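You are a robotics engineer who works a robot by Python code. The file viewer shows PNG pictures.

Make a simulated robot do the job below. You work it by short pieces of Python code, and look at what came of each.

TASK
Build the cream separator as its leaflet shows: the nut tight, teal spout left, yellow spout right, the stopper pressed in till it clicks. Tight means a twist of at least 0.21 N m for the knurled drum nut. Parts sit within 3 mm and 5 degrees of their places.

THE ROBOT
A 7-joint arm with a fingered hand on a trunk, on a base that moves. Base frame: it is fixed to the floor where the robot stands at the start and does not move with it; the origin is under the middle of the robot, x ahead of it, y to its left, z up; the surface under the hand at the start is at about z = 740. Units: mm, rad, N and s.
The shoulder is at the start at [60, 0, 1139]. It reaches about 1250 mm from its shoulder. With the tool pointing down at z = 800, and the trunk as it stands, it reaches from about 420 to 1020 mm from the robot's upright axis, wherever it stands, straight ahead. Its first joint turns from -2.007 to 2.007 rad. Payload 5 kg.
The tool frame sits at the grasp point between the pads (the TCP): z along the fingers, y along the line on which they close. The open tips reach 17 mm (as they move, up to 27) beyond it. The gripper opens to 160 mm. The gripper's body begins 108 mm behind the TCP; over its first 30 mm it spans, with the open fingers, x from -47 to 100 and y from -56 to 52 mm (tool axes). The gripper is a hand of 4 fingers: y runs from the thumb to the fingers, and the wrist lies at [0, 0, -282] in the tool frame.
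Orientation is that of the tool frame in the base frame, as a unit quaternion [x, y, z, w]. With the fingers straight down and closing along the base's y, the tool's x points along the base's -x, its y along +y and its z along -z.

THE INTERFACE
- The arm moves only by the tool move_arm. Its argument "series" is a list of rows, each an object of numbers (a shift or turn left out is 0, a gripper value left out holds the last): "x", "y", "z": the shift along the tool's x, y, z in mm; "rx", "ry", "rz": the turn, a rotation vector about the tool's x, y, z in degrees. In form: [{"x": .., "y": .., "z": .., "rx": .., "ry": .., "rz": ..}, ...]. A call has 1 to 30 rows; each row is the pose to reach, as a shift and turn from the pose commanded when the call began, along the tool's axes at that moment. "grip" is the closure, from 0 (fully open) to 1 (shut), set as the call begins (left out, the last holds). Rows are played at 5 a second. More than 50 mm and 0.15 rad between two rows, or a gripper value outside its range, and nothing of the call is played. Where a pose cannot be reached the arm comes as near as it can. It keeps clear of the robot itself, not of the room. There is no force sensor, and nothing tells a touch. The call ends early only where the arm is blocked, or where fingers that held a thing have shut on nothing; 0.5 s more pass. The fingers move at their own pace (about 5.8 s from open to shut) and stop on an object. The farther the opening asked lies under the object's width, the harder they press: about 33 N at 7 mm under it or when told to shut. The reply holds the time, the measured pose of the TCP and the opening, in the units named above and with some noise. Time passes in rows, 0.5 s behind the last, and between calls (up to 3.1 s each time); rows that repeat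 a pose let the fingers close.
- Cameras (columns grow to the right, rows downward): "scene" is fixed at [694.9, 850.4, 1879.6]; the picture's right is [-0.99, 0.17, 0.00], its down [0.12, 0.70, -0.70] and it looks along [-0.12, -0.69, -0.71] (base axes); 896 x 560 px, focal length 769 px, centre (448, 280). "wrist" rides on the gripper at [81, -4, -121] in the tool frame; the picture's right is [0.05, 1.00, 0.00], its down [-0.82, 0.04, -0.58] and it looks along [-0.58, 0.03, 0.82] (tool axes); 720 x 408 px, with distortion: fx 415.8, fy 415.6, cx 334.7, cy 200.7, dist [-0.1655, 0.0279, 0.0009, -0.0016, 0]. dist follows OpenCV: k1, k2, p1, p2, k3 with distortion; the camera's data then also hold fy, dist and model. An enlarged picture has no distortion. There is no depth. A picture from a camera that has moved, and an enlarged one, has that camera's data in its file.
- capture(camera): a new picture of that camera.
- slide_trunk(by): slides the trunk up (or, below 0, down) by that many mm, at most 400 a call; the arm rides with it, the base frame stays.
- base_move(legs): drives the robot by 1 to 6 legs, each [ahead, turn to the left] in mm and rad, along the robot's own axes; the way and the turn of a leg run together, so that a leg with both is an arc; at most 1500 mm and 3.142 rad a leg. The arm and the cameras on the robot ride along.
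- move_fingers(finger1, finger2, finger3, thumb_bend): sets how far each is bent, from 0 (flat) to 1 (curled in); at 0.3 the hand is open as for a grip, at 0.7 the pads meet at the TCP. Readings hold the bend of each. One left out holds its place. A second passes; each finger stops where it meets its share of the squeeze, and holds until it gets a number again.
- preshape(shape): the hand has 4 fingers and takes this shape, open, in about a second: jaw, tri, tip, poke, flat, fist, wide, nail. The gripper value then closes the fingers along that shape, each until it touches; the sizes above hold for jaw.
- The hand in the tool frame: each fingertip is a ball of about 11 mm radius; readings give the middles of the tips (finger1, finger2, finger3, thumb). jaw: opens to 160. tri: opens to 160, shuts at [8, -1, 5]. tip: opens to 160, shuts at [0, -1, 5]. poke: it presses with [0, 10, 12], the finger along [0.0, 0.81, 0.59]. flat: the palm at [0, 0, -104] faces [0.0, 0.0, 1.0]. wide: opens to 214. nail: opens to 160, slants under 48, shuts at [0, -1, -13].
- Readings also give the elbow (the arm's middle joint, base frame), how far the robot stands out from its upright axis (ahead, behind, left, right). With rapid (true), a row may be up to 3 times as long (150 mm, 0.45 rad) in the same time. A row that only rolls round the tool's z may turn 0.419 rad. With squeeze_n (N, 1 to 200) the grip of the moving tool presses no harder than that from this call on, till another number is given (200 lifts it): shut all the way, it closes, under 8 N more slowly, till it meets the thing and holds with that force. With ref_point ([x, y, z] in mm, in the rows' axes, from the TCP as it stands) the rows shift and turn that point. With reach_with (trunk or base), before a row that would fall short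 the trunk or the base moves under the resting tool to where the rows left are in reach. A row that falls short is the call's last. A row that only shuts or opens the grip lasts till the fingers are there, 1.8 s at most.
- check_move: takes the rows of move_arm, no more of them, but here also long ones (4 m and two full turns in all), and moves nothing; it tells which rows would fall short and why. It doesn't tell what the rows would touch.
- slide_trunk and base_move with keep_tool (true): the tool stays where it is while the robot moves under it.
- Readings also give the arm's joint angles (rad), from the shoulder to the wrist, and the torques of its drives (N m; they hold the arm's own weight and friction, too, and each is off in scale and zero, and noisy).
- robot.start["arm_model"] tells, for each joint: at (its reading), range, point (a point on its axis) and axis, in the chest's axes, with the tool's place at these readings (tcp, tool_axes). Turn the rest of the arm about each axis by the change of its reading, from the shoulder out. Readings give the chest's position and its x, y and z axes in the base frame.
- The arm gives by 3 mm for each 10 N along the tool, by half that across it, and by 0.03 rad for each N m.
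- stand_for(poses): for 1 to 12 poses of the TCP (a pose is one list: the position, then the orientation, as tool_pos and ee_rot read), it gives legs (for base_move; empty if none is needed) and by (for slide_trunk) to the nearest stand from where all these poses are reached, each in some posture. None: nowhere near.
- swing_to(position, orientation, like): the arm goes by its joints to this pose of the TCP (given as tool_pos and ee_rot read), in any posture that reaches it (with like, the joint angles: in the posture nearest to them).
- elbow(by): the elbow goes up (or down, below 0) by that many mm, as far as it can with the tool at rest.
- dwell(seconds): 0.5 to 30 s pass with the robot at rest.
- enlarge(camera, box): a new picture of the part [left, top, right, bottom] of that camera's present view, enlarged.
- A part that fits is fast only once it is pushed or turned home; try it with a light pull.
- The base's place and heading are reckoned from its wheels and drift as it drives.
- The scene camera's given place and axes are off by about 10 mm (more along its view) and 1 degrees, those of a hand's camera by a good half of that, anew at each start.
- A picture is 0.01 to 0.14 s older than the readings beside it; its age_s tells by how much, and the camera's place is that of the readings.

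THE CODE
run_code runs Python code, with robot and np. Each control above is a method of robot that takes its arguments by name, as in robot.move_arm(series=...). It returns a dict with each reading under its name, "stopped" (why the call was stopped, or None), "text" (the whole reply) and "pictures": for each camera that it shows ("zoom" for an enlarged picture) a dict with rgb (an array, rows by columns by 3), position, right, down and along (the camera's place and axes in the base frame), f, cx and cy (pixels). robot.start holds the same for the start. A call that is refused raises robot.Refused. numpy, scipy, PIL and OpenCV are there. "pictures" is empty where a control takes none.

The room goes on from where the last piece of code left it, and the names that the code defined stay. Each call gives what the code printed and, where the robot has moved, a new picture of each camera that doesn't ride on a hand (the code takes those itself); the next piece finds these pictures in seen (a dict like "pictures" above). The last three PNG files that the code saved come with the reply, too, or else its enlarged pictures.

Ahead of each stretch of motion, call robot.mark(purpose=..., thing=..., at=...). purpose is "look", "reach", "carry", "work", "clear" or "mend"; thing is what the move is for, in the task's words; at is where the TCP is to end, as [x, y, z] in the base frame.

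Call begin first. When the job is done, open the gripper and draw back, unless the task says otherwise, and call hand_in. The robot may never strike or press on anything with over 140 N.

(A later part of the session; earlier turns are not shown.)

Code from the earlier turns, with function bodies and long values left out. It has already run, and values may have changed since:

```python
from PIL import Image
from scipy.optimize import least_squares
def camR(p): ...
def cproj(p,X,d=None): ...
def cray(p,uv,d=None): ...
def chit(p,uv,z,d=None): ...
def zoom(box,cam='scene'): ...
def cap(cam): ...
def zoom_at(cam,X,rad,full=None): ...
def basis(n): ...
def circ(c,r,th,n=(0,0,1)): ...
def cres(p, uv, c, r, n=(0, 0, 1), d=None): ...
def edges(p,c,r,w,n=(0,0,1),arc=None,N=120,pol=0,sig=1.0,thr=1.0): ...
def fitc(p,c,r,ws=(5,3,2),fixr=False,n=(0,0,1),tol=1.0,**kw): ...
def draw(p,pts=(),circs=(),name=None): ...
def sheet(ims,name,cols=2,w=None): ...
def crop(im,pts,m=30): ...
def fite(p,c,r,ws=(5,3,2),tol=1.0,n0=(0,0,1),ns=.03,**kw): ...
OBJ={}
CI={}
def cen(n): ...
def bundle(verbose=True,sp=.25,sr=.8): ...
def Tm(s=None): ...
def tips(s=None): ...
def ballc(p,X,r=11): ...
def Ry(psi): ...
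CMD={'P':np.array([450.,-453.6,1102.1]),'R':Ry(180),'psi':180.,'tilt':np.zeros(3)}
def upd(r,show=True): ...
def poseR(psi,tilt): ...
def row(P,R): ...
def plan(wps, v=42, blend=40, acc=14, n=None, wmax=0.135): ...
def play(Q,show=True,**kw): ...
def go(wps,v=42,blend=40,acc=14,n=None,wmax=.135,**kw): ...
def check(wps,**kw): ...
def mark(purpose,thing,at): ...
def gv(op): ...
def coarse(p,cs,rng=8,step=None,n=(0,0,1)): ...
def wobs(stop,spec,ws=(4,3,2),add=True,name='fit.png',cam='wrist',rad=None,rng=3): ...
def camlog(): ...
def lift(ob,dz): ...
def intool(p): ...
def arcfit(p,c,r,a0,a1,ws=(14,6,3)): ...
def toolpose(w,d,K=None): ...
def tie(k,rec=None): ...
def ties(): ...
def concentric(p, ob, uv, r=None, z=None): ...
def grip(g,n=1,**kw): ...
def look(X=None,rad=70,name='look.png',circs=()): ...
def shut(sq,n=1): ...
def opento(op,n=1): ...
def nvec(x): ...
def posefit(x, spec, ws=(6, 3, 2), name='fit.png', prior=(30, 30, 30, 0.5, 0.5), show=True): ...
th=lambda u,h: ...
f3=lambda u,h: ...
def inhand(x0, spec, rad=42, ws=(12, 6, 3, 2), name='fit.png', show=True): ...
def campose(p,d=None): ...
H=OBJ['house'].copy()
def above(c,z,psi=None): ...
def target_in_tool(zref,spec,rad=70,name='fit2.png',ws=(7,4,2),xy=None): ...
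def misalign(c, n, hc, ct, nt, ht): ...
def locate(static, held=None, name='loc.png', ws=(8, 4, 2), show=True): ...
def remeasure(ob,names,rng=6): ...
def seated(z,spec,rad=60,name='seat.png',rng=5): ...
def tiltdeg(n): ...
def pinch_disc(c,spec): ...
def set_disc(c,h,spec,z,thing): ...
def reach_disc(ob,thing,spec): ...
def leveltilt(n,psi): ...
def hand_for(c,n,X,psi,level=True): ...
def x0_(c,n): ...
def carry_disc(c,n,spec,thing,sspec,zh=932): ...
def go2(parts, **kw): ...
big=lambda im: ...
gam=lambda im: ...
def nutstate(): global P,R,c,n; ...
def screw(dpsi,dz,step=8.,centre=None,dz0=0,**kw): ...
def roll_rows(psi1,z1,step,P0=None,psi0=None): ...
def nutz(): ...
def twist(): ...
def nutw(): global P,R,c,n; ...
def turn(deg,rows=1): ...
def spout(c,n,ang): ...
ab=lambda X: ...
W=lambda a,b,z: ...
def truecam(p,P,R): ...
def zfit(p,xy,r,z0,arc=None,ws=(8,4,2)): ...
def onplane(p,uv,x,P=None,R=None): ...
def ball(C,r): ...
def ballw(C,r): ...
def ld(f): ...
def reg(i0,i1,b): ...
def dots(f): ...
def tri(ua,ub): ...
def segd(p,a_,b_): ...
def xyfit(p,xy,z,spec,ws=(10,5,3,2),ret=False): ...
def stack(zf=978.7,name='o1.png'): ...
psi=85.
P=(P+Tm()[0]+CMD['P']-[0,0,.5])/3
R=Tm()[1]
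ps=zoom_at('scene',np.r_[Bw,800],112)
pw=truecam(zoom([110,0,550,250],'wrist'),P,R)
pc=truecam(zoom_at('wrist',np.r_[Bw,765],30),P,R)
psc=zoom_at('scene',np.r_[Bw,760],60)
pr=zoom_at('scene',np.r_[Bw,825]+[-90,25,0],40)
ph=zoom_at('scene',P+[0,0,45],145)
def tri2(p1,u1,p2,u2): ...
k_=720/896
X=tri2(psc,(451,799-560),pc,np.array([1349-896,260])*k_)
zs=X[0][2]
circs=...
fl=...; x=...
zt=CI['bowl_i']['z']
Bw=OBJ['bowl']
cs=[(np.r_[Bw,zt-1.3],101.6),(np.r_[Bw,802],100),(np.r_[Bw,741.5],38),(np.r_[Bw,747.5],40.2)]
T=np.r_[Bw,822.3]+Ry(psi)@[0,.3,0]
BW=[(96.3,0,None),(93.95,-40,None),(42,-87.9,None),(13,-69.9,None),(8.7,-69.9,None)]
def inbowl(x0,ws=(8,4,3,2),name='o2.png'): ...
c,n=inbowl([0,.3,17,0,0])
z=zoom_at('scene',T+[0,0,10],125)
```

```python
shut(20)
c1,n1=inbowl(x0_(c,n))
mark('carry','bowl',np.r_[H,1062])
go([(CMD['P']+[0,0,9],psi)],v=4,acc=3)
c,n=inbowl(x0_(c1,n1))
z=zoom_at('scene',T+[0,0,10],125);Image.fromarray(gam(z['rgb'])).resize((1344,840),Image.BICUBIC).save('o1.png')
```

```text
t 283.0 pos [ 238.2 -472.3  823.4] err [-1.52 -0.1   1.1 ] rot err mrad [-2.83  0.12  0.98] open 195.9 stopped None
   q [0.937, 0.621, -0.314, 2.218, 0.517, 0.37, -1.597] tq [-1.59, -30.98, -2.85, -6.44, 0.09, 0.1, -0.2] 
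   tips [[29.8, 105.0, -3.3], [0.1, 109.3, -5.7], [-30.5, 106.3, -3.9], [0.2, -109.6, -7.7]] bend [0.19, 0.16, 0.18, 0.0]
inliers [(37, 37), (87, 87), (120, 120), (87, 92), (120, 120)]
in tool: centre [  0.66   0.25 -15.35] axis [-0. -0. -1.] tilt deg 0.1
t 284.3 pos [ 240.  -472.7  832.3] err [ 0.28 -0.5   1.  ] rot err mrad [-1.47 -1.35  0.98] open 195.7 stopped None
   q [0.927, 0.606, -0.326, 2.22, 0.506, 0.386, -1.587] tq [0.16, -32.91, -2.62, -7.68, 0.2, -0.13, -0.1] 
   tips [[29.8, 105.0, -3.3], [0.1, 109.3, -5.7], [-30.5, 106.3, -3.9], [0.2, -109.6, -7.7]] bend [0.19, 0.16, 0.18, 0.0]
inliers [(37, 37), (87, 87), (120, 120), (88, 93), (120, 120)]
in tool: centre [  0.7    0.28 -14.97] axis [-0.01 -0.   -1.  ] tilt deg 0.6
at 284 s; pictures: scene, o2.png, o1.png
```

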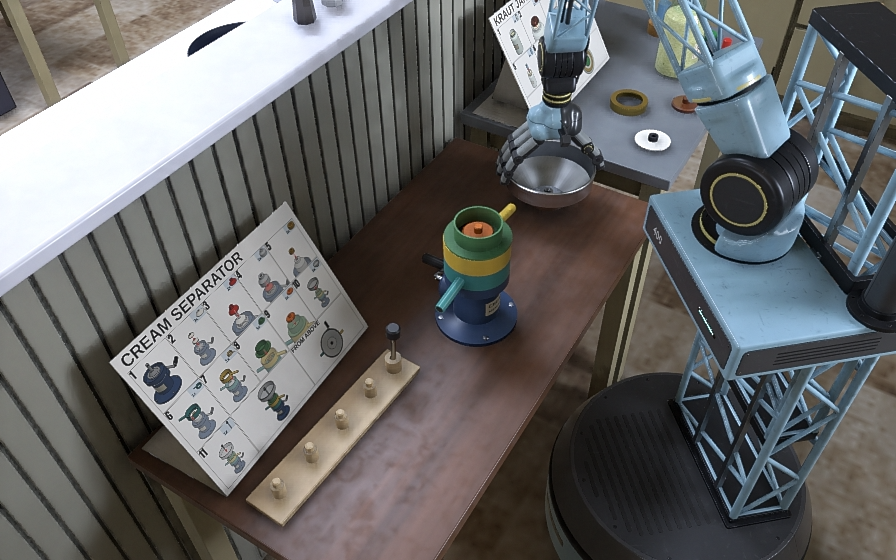

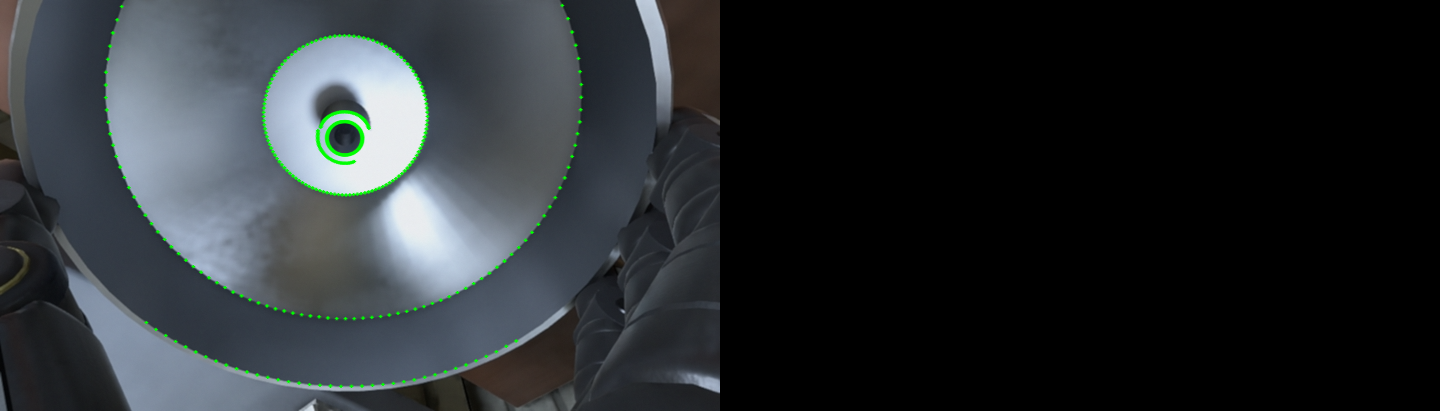

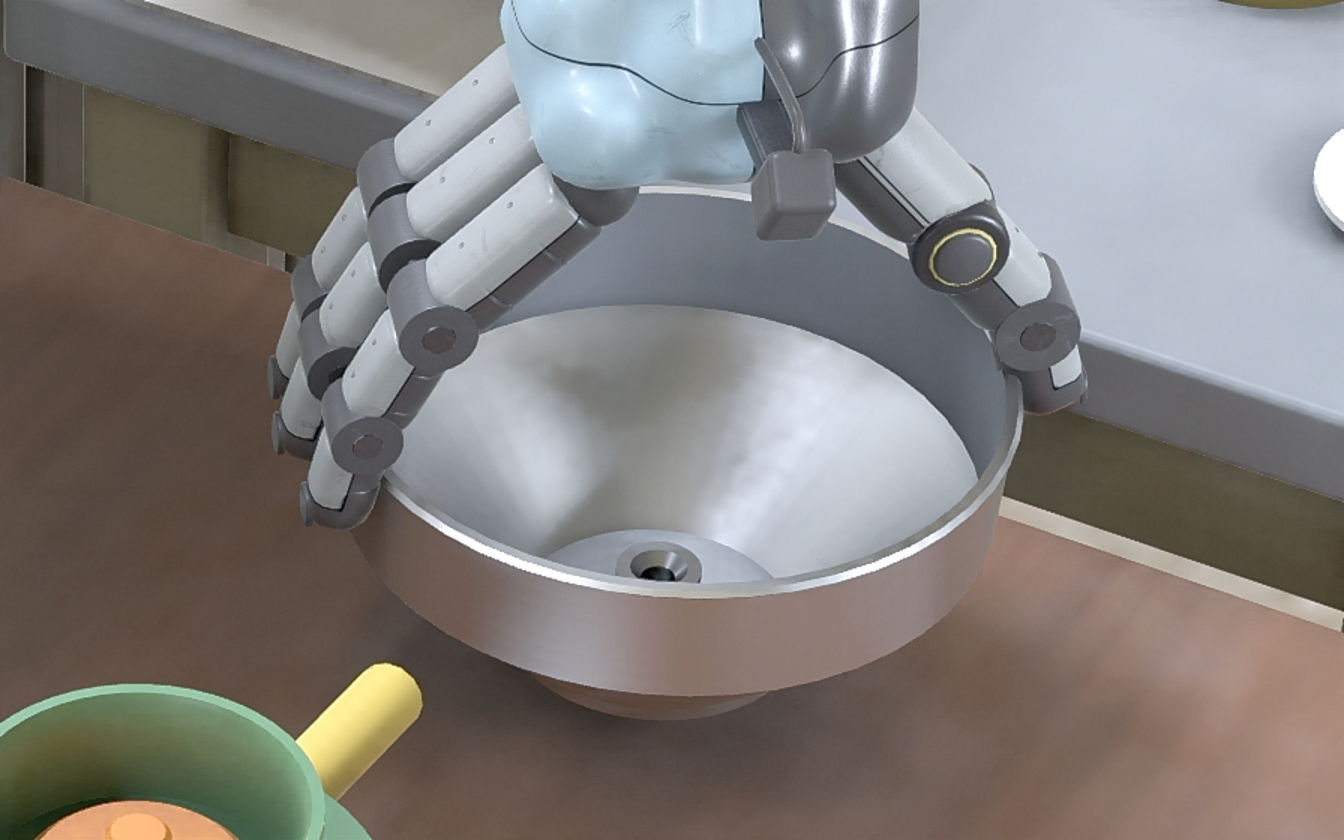

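```python
go([(CMD['P']+[0,0,22],psi)],v=10,acc=4)
c1,n1=c,n
c,n=inbowl(x0_(c1,n1))
assert np.linalg.norm(c-c1)<.35 and np.linalg.norm(n-n1)<.008
G=OBJ['green'];cf=c-97.5*n
wps=[(np.r_[Bw+.08*(H-Bw),960],psi),(np.r_[Bw+.42*(H-Bw),1108],psi),hand_for(cf,n,np.r_[G,1027],psi),hand_for(cf,n,np.r_[G,999],psi)]
check(wps)
go(wps,blend=[60,70,22],v=32,acc=6)
c,n=inbowl(x0_(c,n))
BS=[(96.3,0,[(-50,50),(110,150),(215,250)]),(93.95,-40,[(105,255)])]
P,R=locate([],(c,n,BS));cf=c-97.5*n
print('foot',P+R@cf-np.r_[G,987.7],'axis',R@n)
z=zoom_at('scene',np.r_[H,1030],125);Image.fromarray(gam(z['rgb'])).resize((1344,840),Image.BICUBIC).save('o1.png')
```

```text
t 285.5 pos [ 238.7 -473.1  853.3] err [-1.02 -0.9   0.  ] rot err mrad [-2.83  0.12  0.98] open 195.7 stopped None
   q [0.883, 0.569, -0.379, 2.22, 0.497, 0.429, -1.578] tq [-0.56, -32.53, -3.65, -9.35, 0.1, 0.08, -0.07] 
   tips [[29.8, 105.0, -3.3], [0.1, 109.3, -5.7], [-30.5, 106.3, -3.9], [0.2, -109.6, -7.7]] bend [0.19, 0.16, 0.18, 0.0]
inliers [(37, 37), (87, 87), (120, 120), (84, 89), (120, 120)]
in tool: centre [  0.69   0.29 -14.97] axis [-0.01 -0.   -1.  ] tilt deg 0.6
16 rows
every row is in reach
fingertips at the last pose, as now bent (base frame): [[576.0, -138.0, 1084.0], [578.0, -168.0, 1087.0], [572.0, -198.0, 1086.0], [359.0, -149.0, 1090.0]]
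t 290.3 pos [ 470.  -158.5 1081.1] err [ 0.85  0.56 -0.44] rot err mrad [ 4.25 -3.16  0.99] open 195.0 stopped None
   q [0.108, 0.044, -0.264, 2.251, 0.005, 0.846, -0.288] tq [-0.49, -18.78, 0.42, -14.45, 0.37, -0.14, -0.27] 
   tips [[29.8, 105.0, -3.3], [0.1, 109.3, -5.7], [-30.5, 106.3, -3.9], [0.2, -109.6, -7.7]] bend [0.2, 0.16, 0.19, 0.0]
inliers [(37, 37), (87, 87), (120, 120), (70, 75), (120, 120)]
in tool: centre [  0.83   0.22 -14.68] axis [-0.01 -0.   -1.  ] tilt deg 0.7
inliers [(45, 52), (46, 49)]
true-cmd [-0.21 -0.35 -0.16] [ 4.4  -1.8   0.99] true-read [-1.06 -0.91  0.29] true-camread [ 1.1  -0.34  0.87]
foot [-0.16  0.37 10.86] axis [-0.   -0.01  1.  ]
at 290 s; pictures: scene, o2.png, loc.png, o1.png
```

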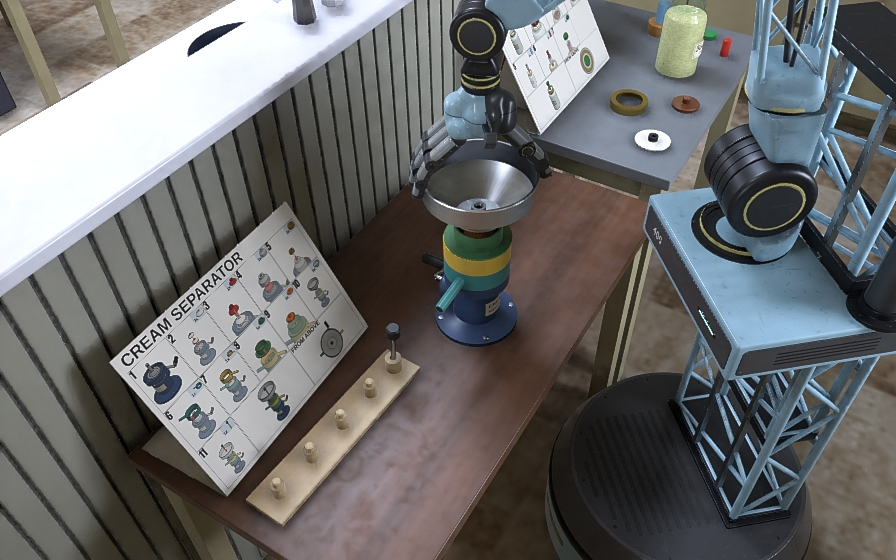

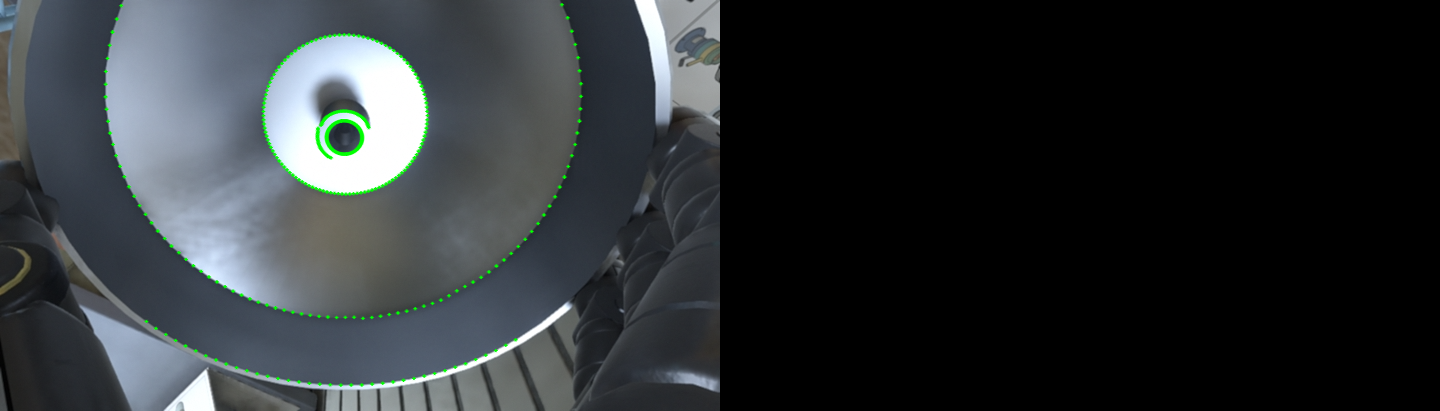

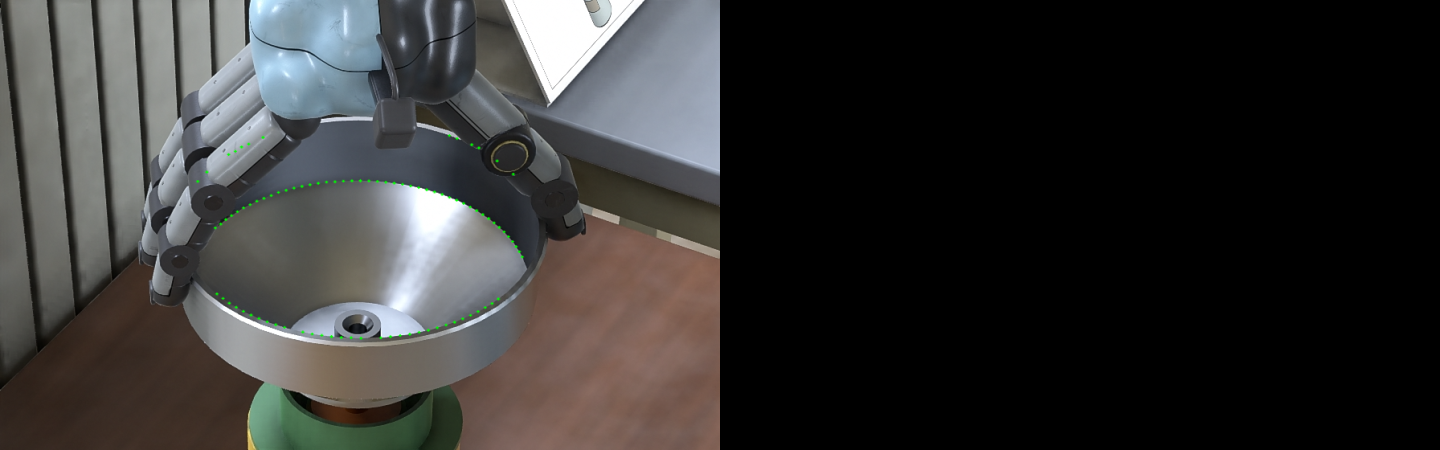

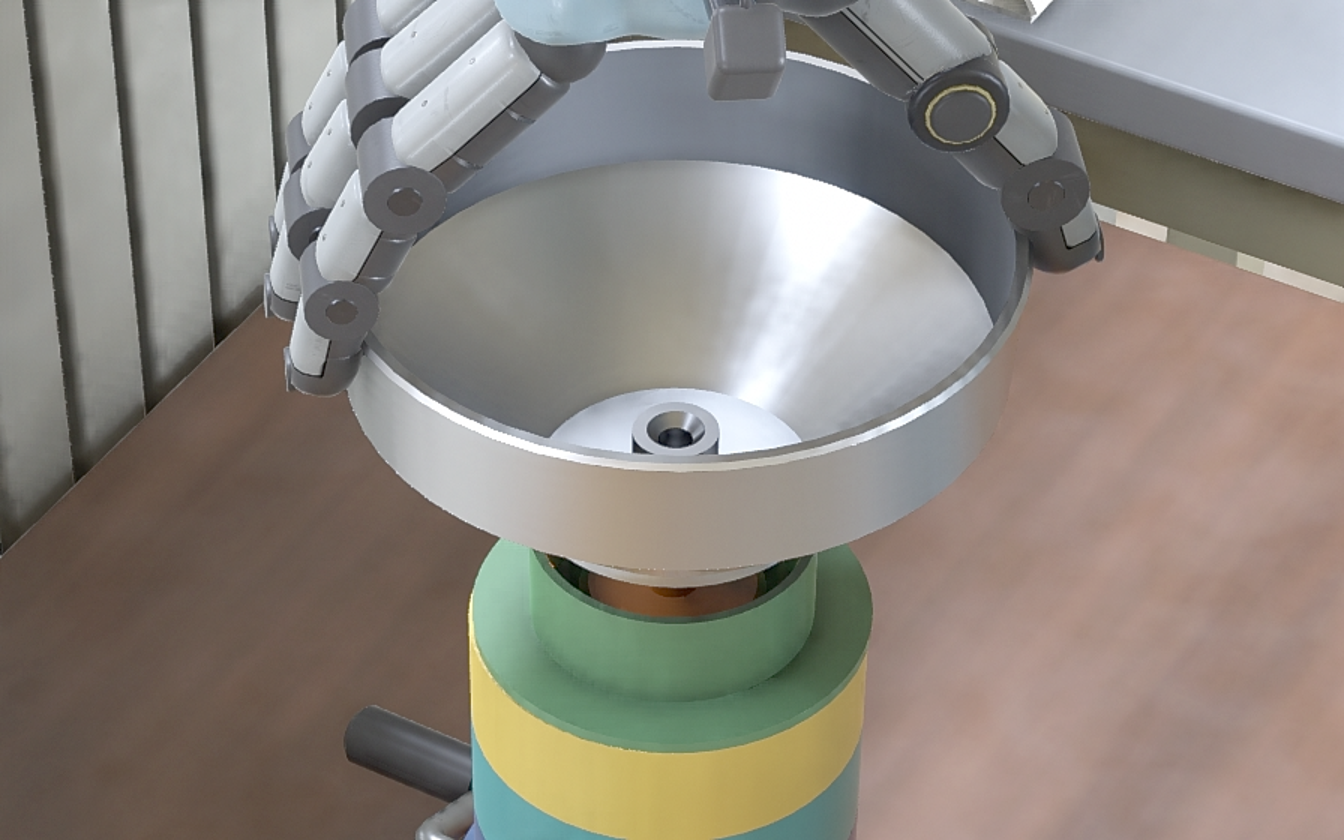

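```python
d=np.r_[G+[.4,0],987.7-6.9]-(P+R@cf)
go([(CMD['P']+[d[0],d[1],-6],psi),(CMD['P']+d,psi)],v=4,acc=3,blend=1)
c1,n1=c,n
c,n=inbowl(x0_(c,n))
P,R=locate([],(c,n,BS));cf=c-97.5*n
print('foot',P+R@cf-np.r_[G,987.7],'axis',R@n)
seated(1078.7,BS+[(13,-69.9,[(70,290)]),(8.7,-69.9,None)],rad=125)
z=zoom_at('scene',np.r_[H,985],70);Image.fromarray(gam(z['rgb'])).save('o1.png')
```

```text
t 291.7 pos [ 469.9 -158.7 1066.1] err [0.2  0.73 2.32] rot err mrad [ 4.25 -3.16  0.99] open 195.1 stopped None
   q [0.112, 0.07, -0.264, 2.267, 0.014, 0.806, -0.297] tq [-1.73, -17.63, 0.36, -12.99, -0.04, -0.14, -0.15] 
   tips [[29.8, 105.0, -3.3], [0.1, 109.3, -5.7], [-30.5, 106.3, -3.9], [0.2, -109.6, -7.7]] bend [0.2, 0.16, 0.19, 0.0]
inliers [(37, 37), (87, 87), (120, 120), (76, 81), (120, 120)]
in tool: centre [  0.79   0.18 -14.95] axis [-0.01 -0.   -1.  ] tilt deg 0.4
inliers [(44, 54), (45, 48)]
true-cmd [-0.24 -0.29  1.55] [ 3.91 -2.1   0.99] true-read [-0.43 -1.02 -0.77] true-camread [-0.17  0.29  1.96]
foot [ 0.26 -0.52 -4.92] axis [-0. -0.  1.]
inliers [(48, 54), (46, 48), (70, 74), (120, 120)]
if on the axis: z 1080.86 side offset [-0.63  0.14] tilt deg [ 0.02 -0.01]
at 292 s; pictures: scene, loc.png, seat.png, o1.png
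```

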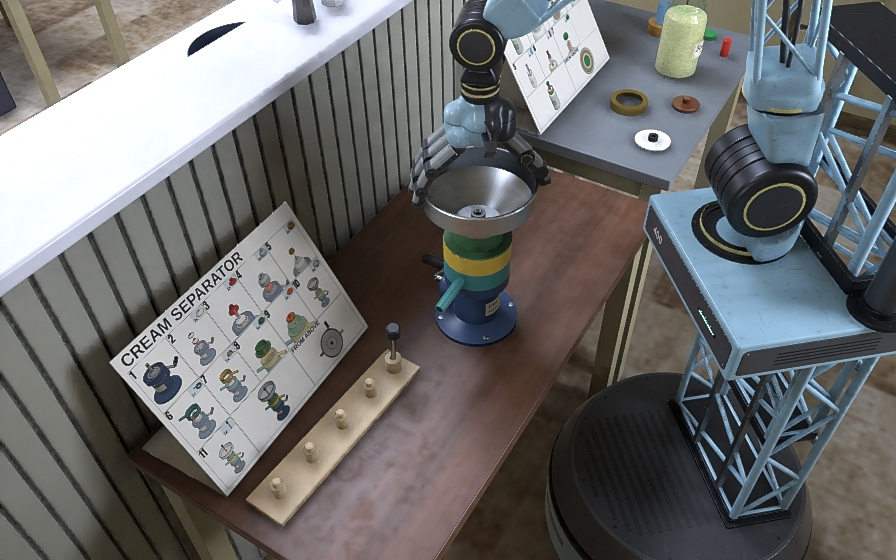

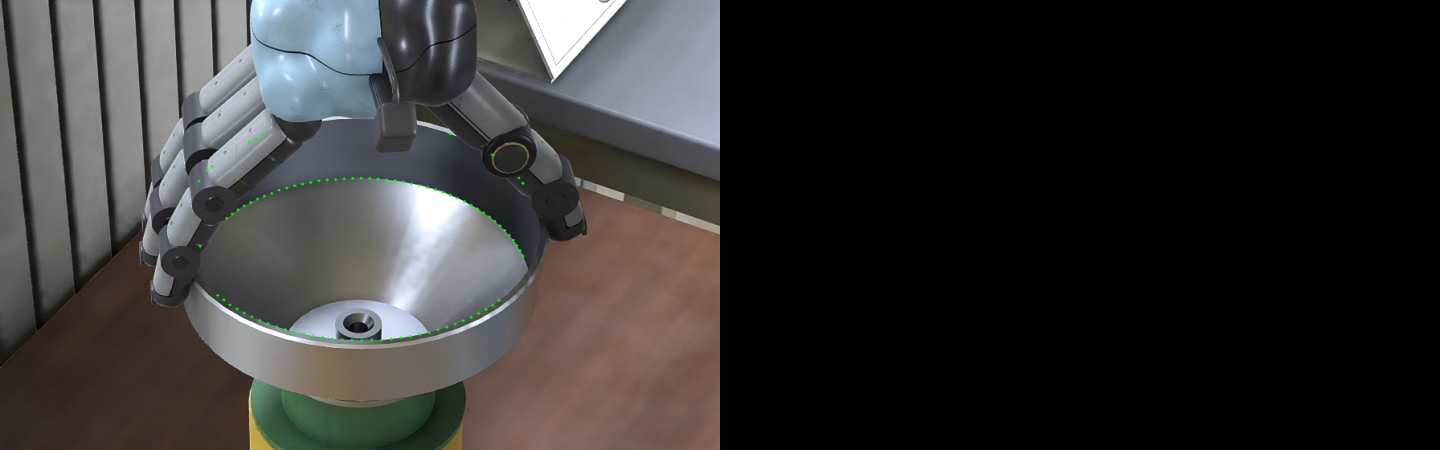

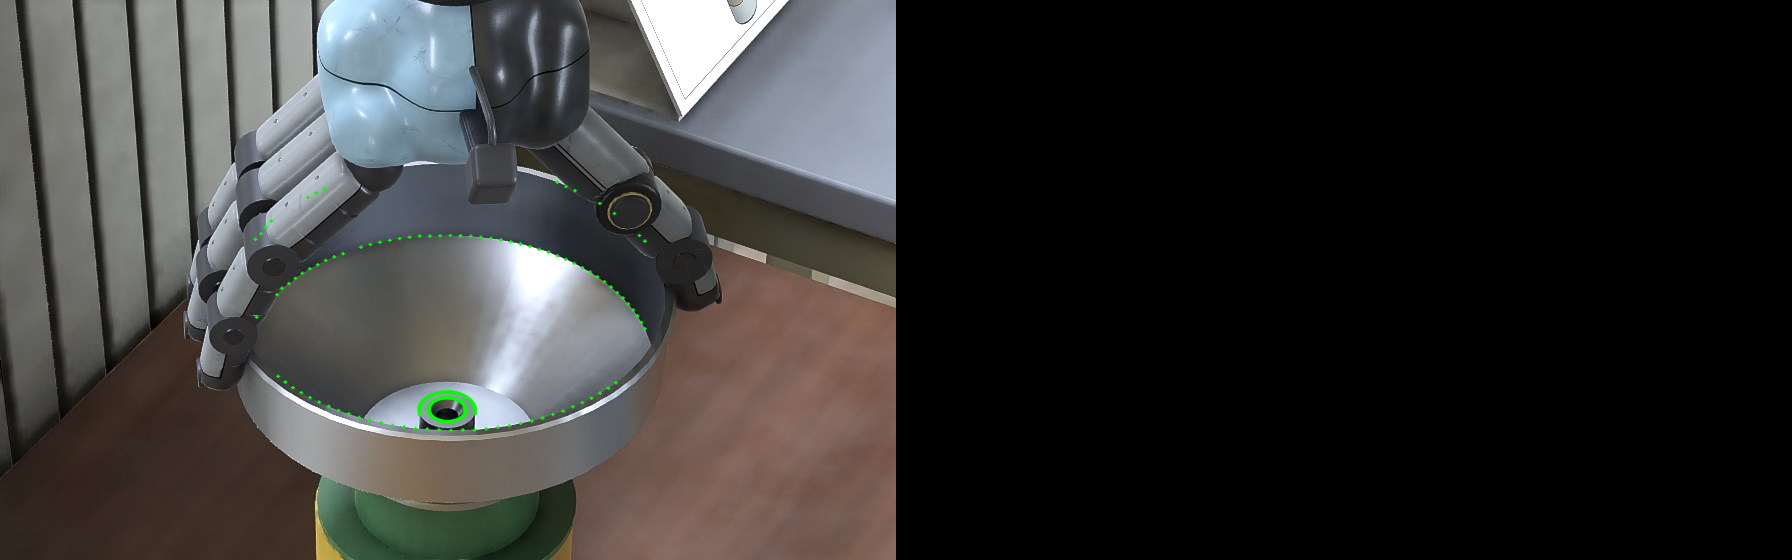

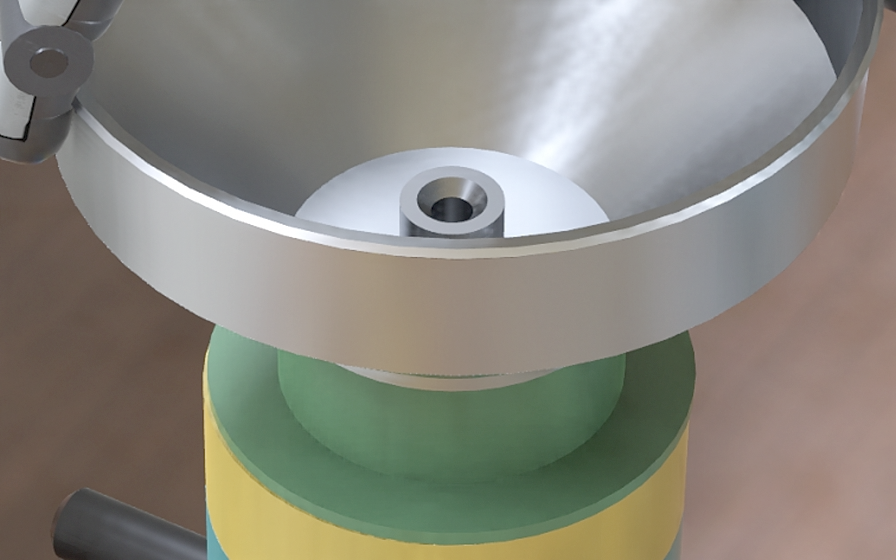

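```python
z1=zoom([205,420,265,480],'scene');z2=zoom_at('scene',np.r_[OBJ['stop'],820],60)
Image.fromarray(z1['rgb']).save('o1.png');draw(z2,circs=[(cen('stop_t'),10),(cen('sock_t'),15)],name='o2.png');
```

```text
at 292 s; pictures: o1.png, o2.png
```

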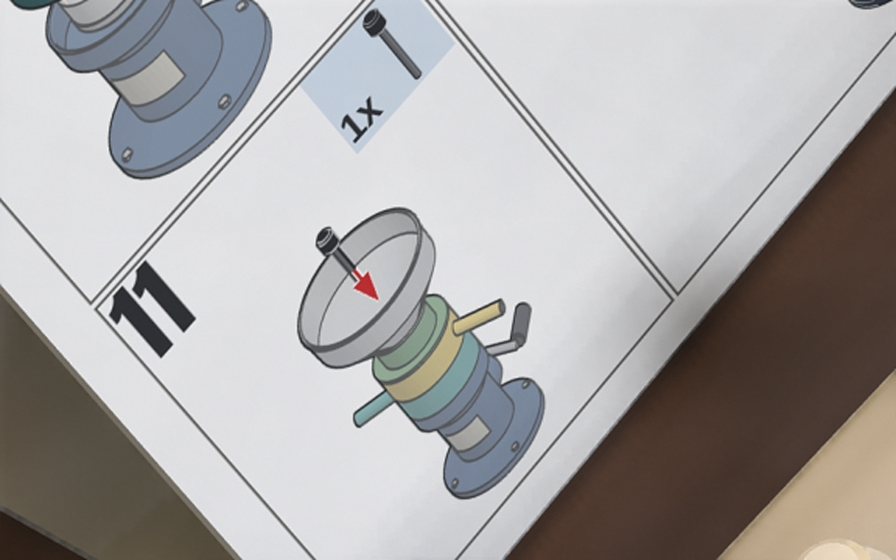

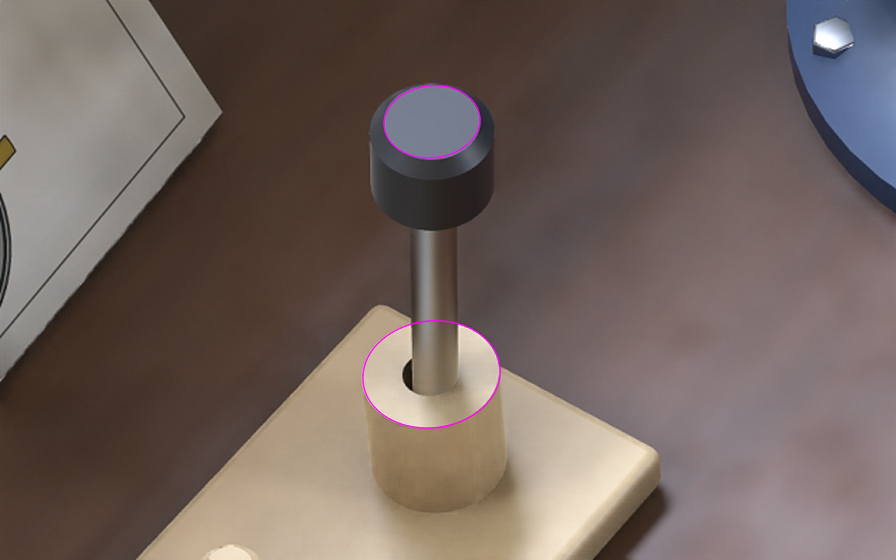

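```python
mark('clear','bowl',np.r_[CMD['P'][:2],1125])
grip(0)
go([(CMD['P']+[0,0,12],psi,CMD['tilt']),(np.r_[CMD['P'][:2],1125],psi,np.zeros(3))],v=20,acc=6,blend=3)
zb=seated(1080.6,BS+[(13,-69.9,[(70,290)]),(8.7,-69.9,None)],rad=125)
K=cen('stop_t');ax=K-(cen('sock_t')-[0,0,15]);ax/=np.linalg.norm(ax);print(ax)
tv=np.cross([0,0,1],ax);tv*=np.arccos(ax[2])/np.linalg.norm(tv);Rn=poseR(psi,tv);print(Rn[:,2])
assert np.linalg.norm(Rn[:,2]+ax)<1e-3
T=K-Rn@[0,-1.2,-5.5]
mark('reach','stopper',T)
upd(robot.preshape(shape='tip'))
wps=[(np.r_[K[:2]+[0,8],1125],psi,np.zeros(3)),(T+ax*130+[6,2,0],psi,tv*.5),(T+ax*42,psi,tv)]
go(wps,blend=[45,40],v=24,acc=8,grip=gv(42))
P,R=locate([[('stop_t',None)],[('sock_t',[(-130,130)])]])
print('knob in tool',R.T@(K-P))
look(P,rad=130);
```

```text
t 293.0 pos [ 469.3 -159.7 1063.3] err [-0.4  -0.27 -0.48] rot err mrad [ 4.25 -3.16  0.99] open 213.0 stopped None
   q [0.112, 0.073, -0.264, 2.269, 0.016, 0.803, -0.298] tq [-0.32, -17.44, 0.79, -13.17, 0.24, -0.04, -0.08] 
   tips [[29.7, 118.1, -11.2], [0.2, 119.4, -11.7], [-29.7, 118.2, -12.6], [0.3, -119.8, -15.7]] bend [0.08, 0.07, 0.08, 0.0]
t 294.7 pos [ 469.  -159.7 1125.1] err [-0.7  -0.27  0.1 ] rot err mrad [ 2.83 -0.12 -0.5 ] open 212.9 stopped None
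   q [0.108, -0.01, -0.262, 2.199, -0.002, 0.951, -0.281] tq [-0.83, -15.89, 0.5, -14.41, 0.31, 0.02, -0.19] 
   tips [[29.7, 118.1, -11.2], [0.2, 119.4, -11.7], [-29.7, 118.2, -12.6], [0.3, -119.8, -15.7]] bend [0.08, 0.07, 0.08, 0.0]
inliers [(59, 59), (50, 50), (68, 74), (120, 120)]
if on the axis: z 1080.98 side offset [-0.6   0.13] tilt deg [0.05 0.01]
[-0.05  0.05  1.  ]
[ 0.05 -0.05 -1.  ]
t 295.6 pos [ 469.1 -159.6 1124.7] err [-0.6  -0.17 -0.3 ] rot err mrad [ 2.83 -0.12 -0.5 ] open 160.1 stopped None
   q [0.108, -0.009, -0.262, 2.199, -0.002, 0.951, -0.283] tq [-1.09, -16.07, 0.3, -14.44, 0.3, -0.08, -0.07] 
   tips [[30.1, 123.7, -15.5], [0.0, 91.1, 6.3], [-30.3, 124.0, -14.2], [0.5, -94.0, 3.5]] bend [0.02, 0.29, 0.02, 0.23]
t 300.1 pos [643.7 -41.7 907.1] err [ 0.02 -0.07 -0.74] rot err mrad [ 2.45  0.94 -3.28] open 41.9 stopped None
   q [-0.07, 0.52, -0.147, 2.053, 0.066, 0.522, -0.024] tq [-0.21, -34.12, -0.77, -11.83, 0.24, -0.36, -0.14] 
   tips [[30.2, 124.9, -15.0], [-0.3, 32.0, 5.9], [-30.3, 124.0, -14.2], [0.1, -34.4, 3.3]] bend [0.01, 0.6, 0.02, 0.6]
inliers [(78, 98), (87, 87)]
true-cmd [-0.12 -0.41 -0.68] [ 4.09  2.9  -3.3 ] true-read [-0.15 -0.33  0.06] true-camread [0.64 0.   0.12]
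knob in tool [ 0.25 -0.95 35.82]
cam in read tool [  81.59   -5.07 -121.49] [ 1.92  3.89 -2.48] in cmd tool [  81.3    -4.65 -120.93] [3.2  6.06 0.87]
at 300 s; pictures: scene, seat.png, loc.png, look.png
```

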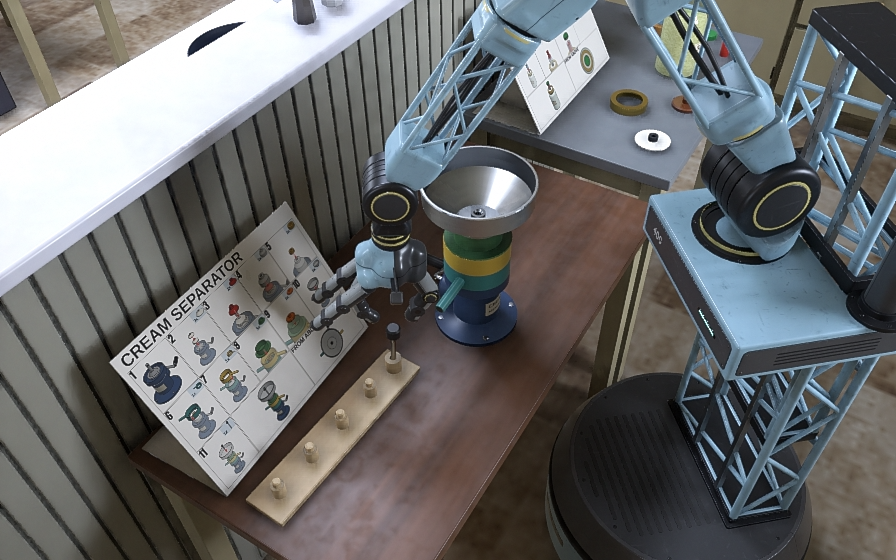

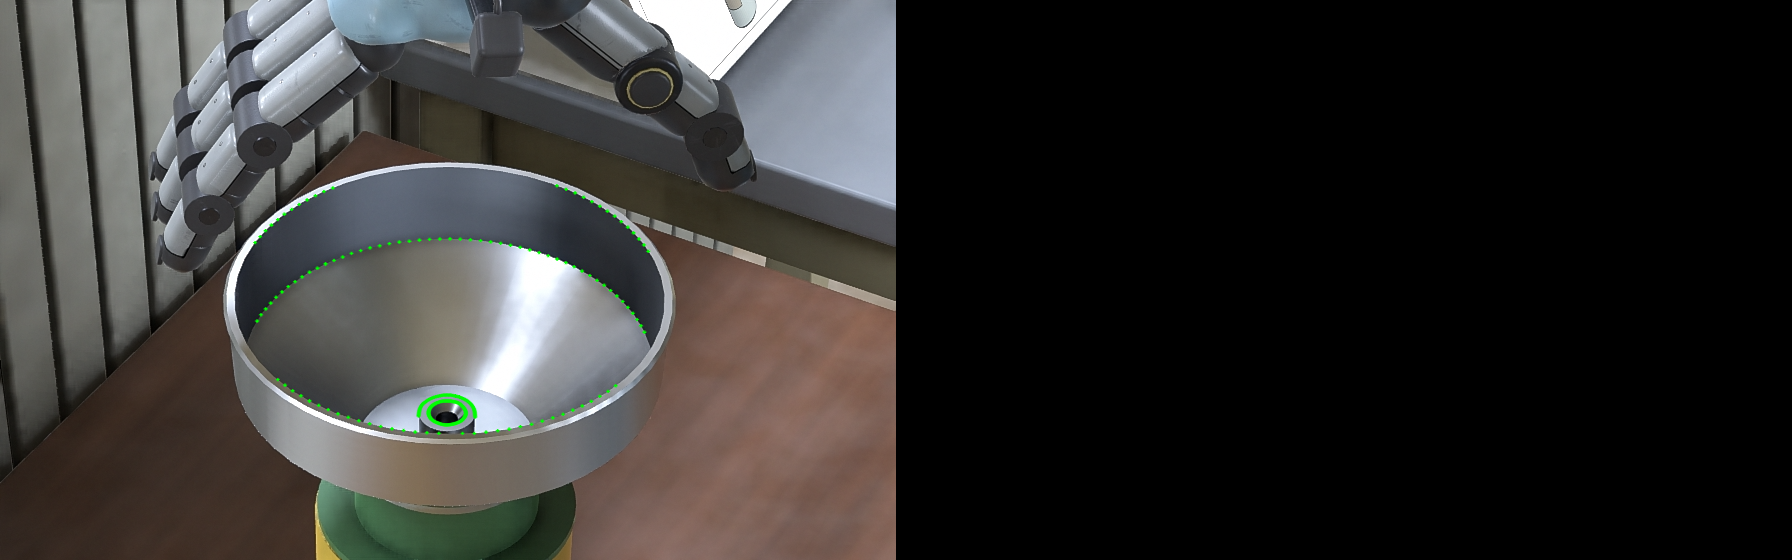

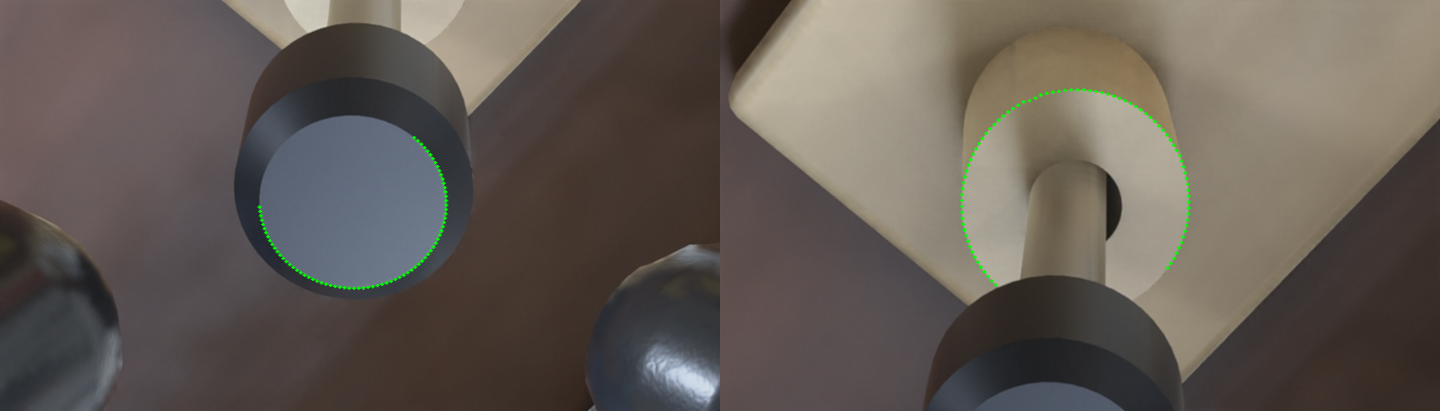

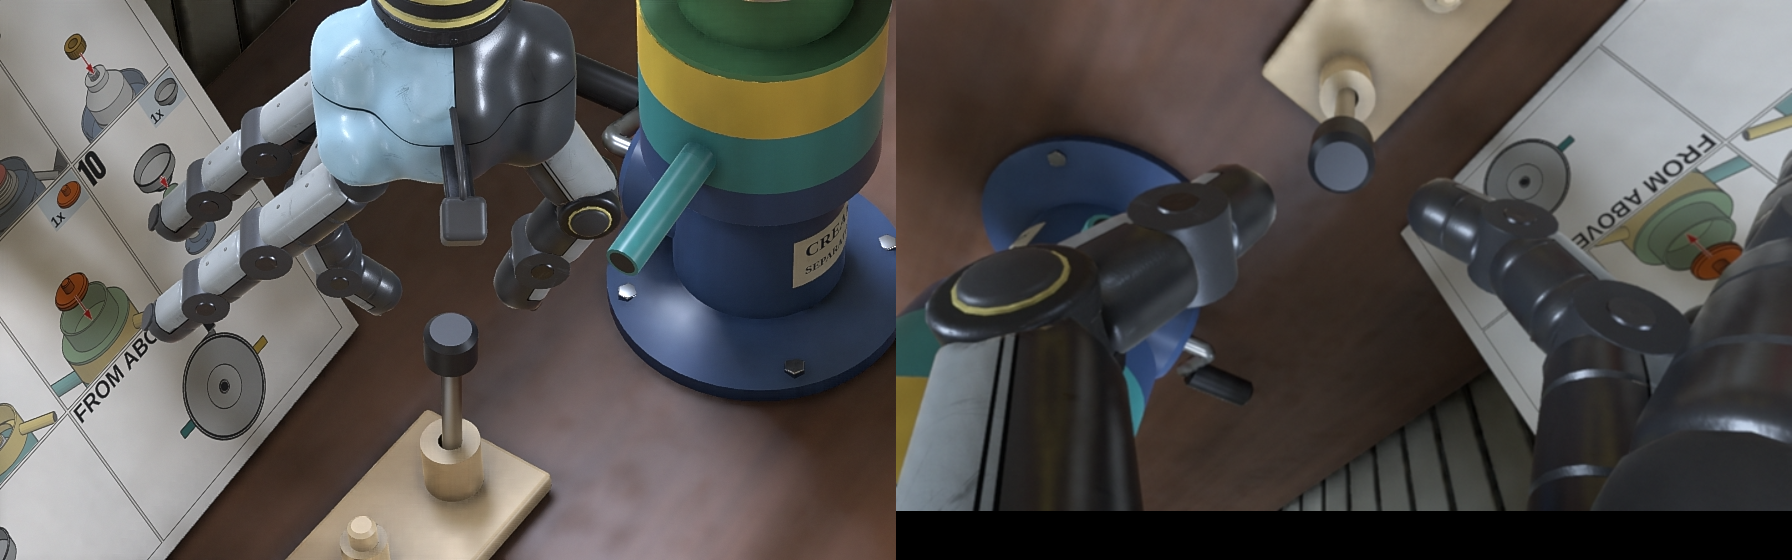

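```python
k_=R.T@(K-P)
T=CMD['P']+R@(k_-[0,-.8,-5.5])
go([(T,psi,tv)],v=12,acc=5)
SK=[(10,0,[(-70,70),(110,250)]),(13,-3,[(-60,60)])]
shut(30)
c,n=inhand([0,.8,5.5,0,0],SK,rad=35,ws=(12,6,3,2),name='o1.png')
look(Tm()[0]-[0,0,35],rad=75);
```

```text
t 301.5 pos [644.7 -42.3 866.3] err [-0.85  0.78 -0.29] rot err mrad [ 2.37  1.   -0.46] open 41.9 stopped None
   q [-0.054, 0.592, -0.133, 2.054, 0.079, 0.45, -0.033] tq [-0.41, -36.2, -0.84, -10.37, 0.24, -0.33, -0.19] 
   tips [[30.2, 124.9, -15.0], [-0.3, 32.0, 5.9], [-30.3, 124.0, -14.2], [0.1, -34.4, 3.3]] bend [0.01, 0.6, 0.02, 0.6]
t 303.2 pos [645.  -42.5 866.4] err [-0.55  0.58 -0.19] rot err mrad [ 2.37  1.   -0.46] open 21.7 stopped None
   q [-0.054, 0.59, -0.133, 2.054, 0.079, 0.449, -0.033] tq [-0.94, -35.03, -0.44, -9.39, 0.06, -0.2, -0.15] 
   tips [[30.0, 113.2, -6.4], [0.1, 19.8, 5.3], [-30.0, 111.7, -5.1], [0.4, -22.1, 3.3]] bend [0.12, 0.66, 0.12, 0.65]
inliers [(94, 94), (38, 39)]
in tool: centre [ 0.22  0.58 -6.43] axis [ 0.01  0.01 -1.  ] tilt deg 0.8
cam in read tool [  80.77   -4.38 -120.93] [ 1.15  5.72 -1.03] in cmd tool [  81.04   -4.79 -120.97] [ 2.38  7.97 -0.5 ]
at 303 s; pictures: scene, o1.png, look.png
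```

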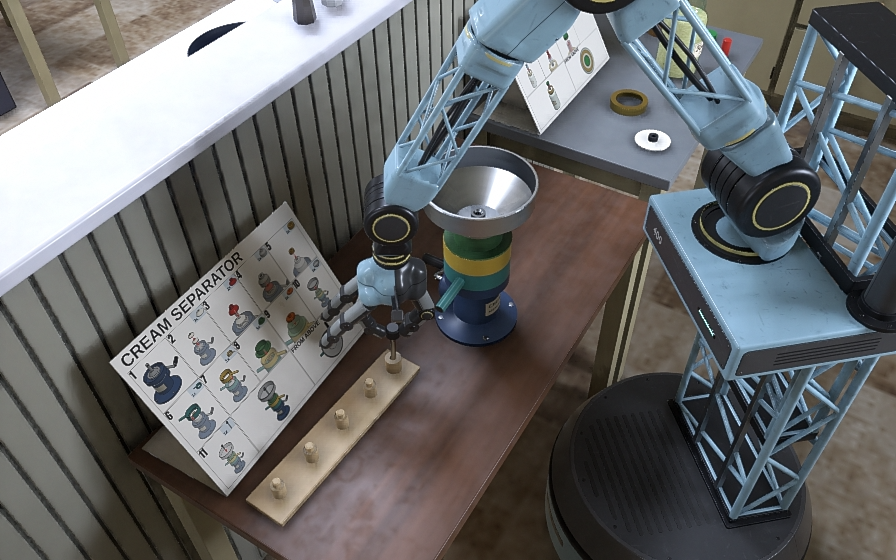

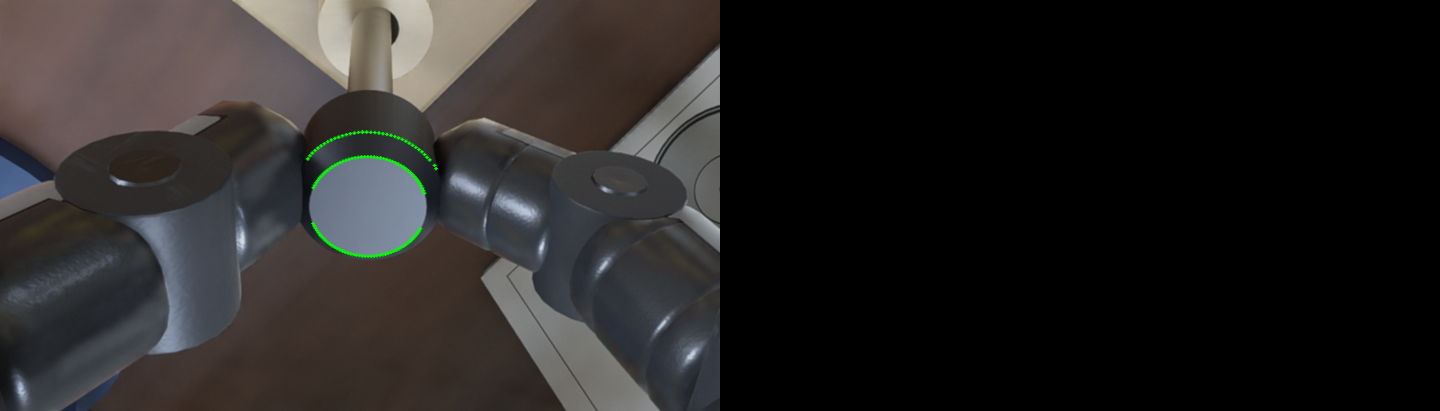

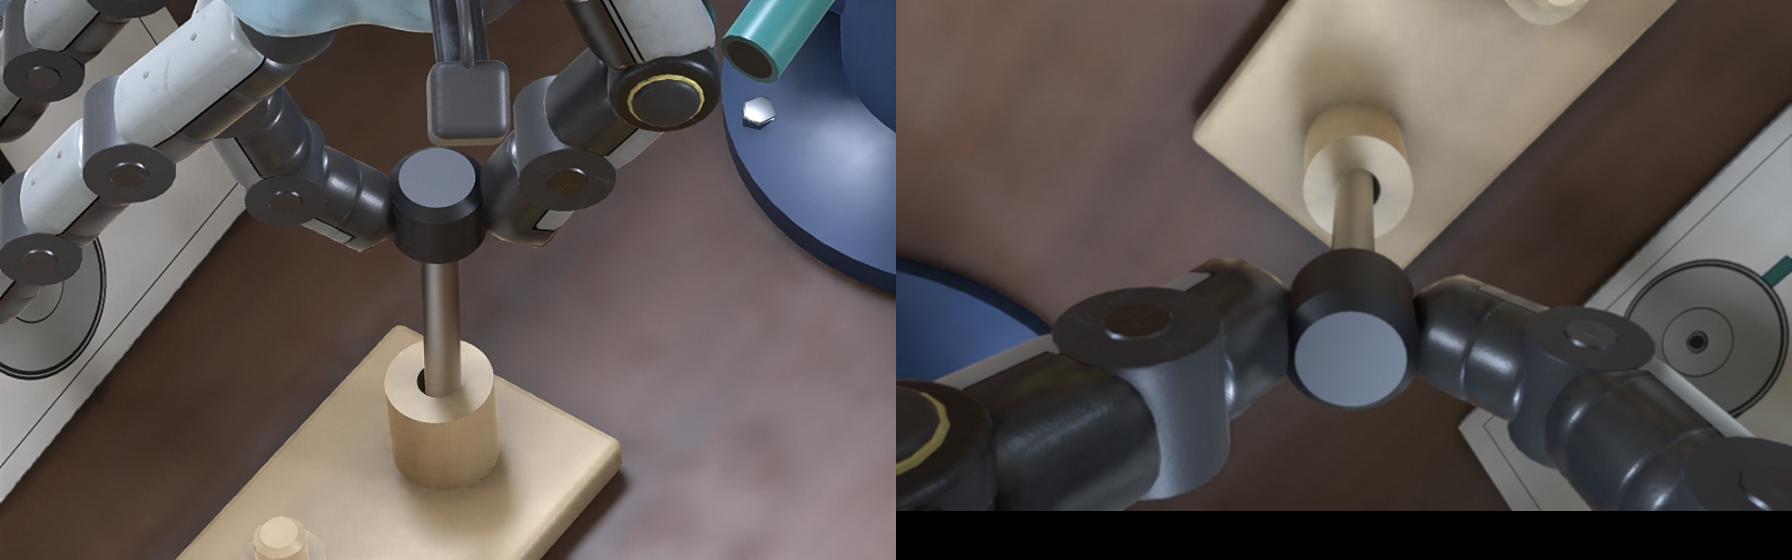

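```python
Hb=H+[-.6,0];OBJ['bowl']=Hb.copy();ZB=1080.9
for k,h in[('bowl_i',0),('bowl_w',-40),('bowl_f',-87.9),('seat_o',-69.9),('seat_i',-69.9)]:CI[k]['z']=ZB+h
mark('carry','stopper',np.r_[Hb,1105])
P0=CMD['P'].copy();Z0=np.zeros(3)
leg1=[(P0+ax*36-np.r_[ax[:2],0]*12,psi,tv)]
leg2=[(np.r_[P0[:2]+[-5,2],1060],psi,Z0),(np.r_[P0[:2]+.2*(Hb-P0[:2]),1226],psi,Z0),(np.r_[Hb,1226],psi,Z0),(np.r_[Hb,1140]-Ry(psi)@[c[0],c[1],0],psi,Z0)]
Q=plan(leg1+leg2,v=34);t=robot.check_move(series=[row(a[:3],poseR(a[3],a[4:])) for a in Q])['text'];print(t)
assert t.startswith('every')
go2([(leg1,dict(v=10,acc=4)),(leg2,dict(v=34,acc=9,blend=[50,55,55]))])
c,n=inhand(x0_(c,n),SK,rad=35,ws=(8,4,3,2),name='o1.png')
P,R=locate([[('seat_o',[(-120,120)]),('seat_i',[(-110,110)])],[('bowl_f',[(-120,120)])]])
a,b=look(np.r_[Hb,1060],rad=75)
```

```text
every row is in reach
fingertips at the last pose, as now bent (base frame): [[584.0, -138.0, 1145.0], [489.0, -160.0, 1135.0], [578.0, -198.0, 1145.0], [447.0, -156.0, 1137.0]]
26 rows
t 308.9 pos [ 469.  -157.8 1139.7] err [-0.38  0.49 -0.3 ] rot err mrad [0.12 2.83 0.98] open 21.7 stopped None
   q [0.086, -0.026, -0.276, 2.18, -0.012, 0.99, -0.267] tq [-0.42, -16.25, 1.42, -15.31, 0.05, -0.16, -0.08] 
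   tips [[30.0, 99.8, 2.7], [0.1, 19.8, 5.3], [-29.8, 98.9, 2.8], [0.4, -22.1, 3.3]] bend [0.22, 0.66, 0.23, 0.65]
inliers [(94, 94), (32, 32)]
in tool: centre [ 0.23  0.68 -6.48] axis [ 0.    0.02 -1.  ] tilt deg 1.2
inliers [(76, 80), (74, 74), (57, 57)]
true-cmd [-0.22  0.91  0.3 ] [0.08 3.7  0.98] true-read [0.16 0.42 0.6 ] true-camread [-0.19 -0.4   1.19]
cam in read tool [  83.19   -3.92 -120.7 ] [ 1.6   1.05 -0.66] in cmd tool [  83.66   -4.08 -120.4 ] [ 4.43  0.93 -1.64]
at 309 s; pictures: scene, o1.png, loc.png, look.png
```

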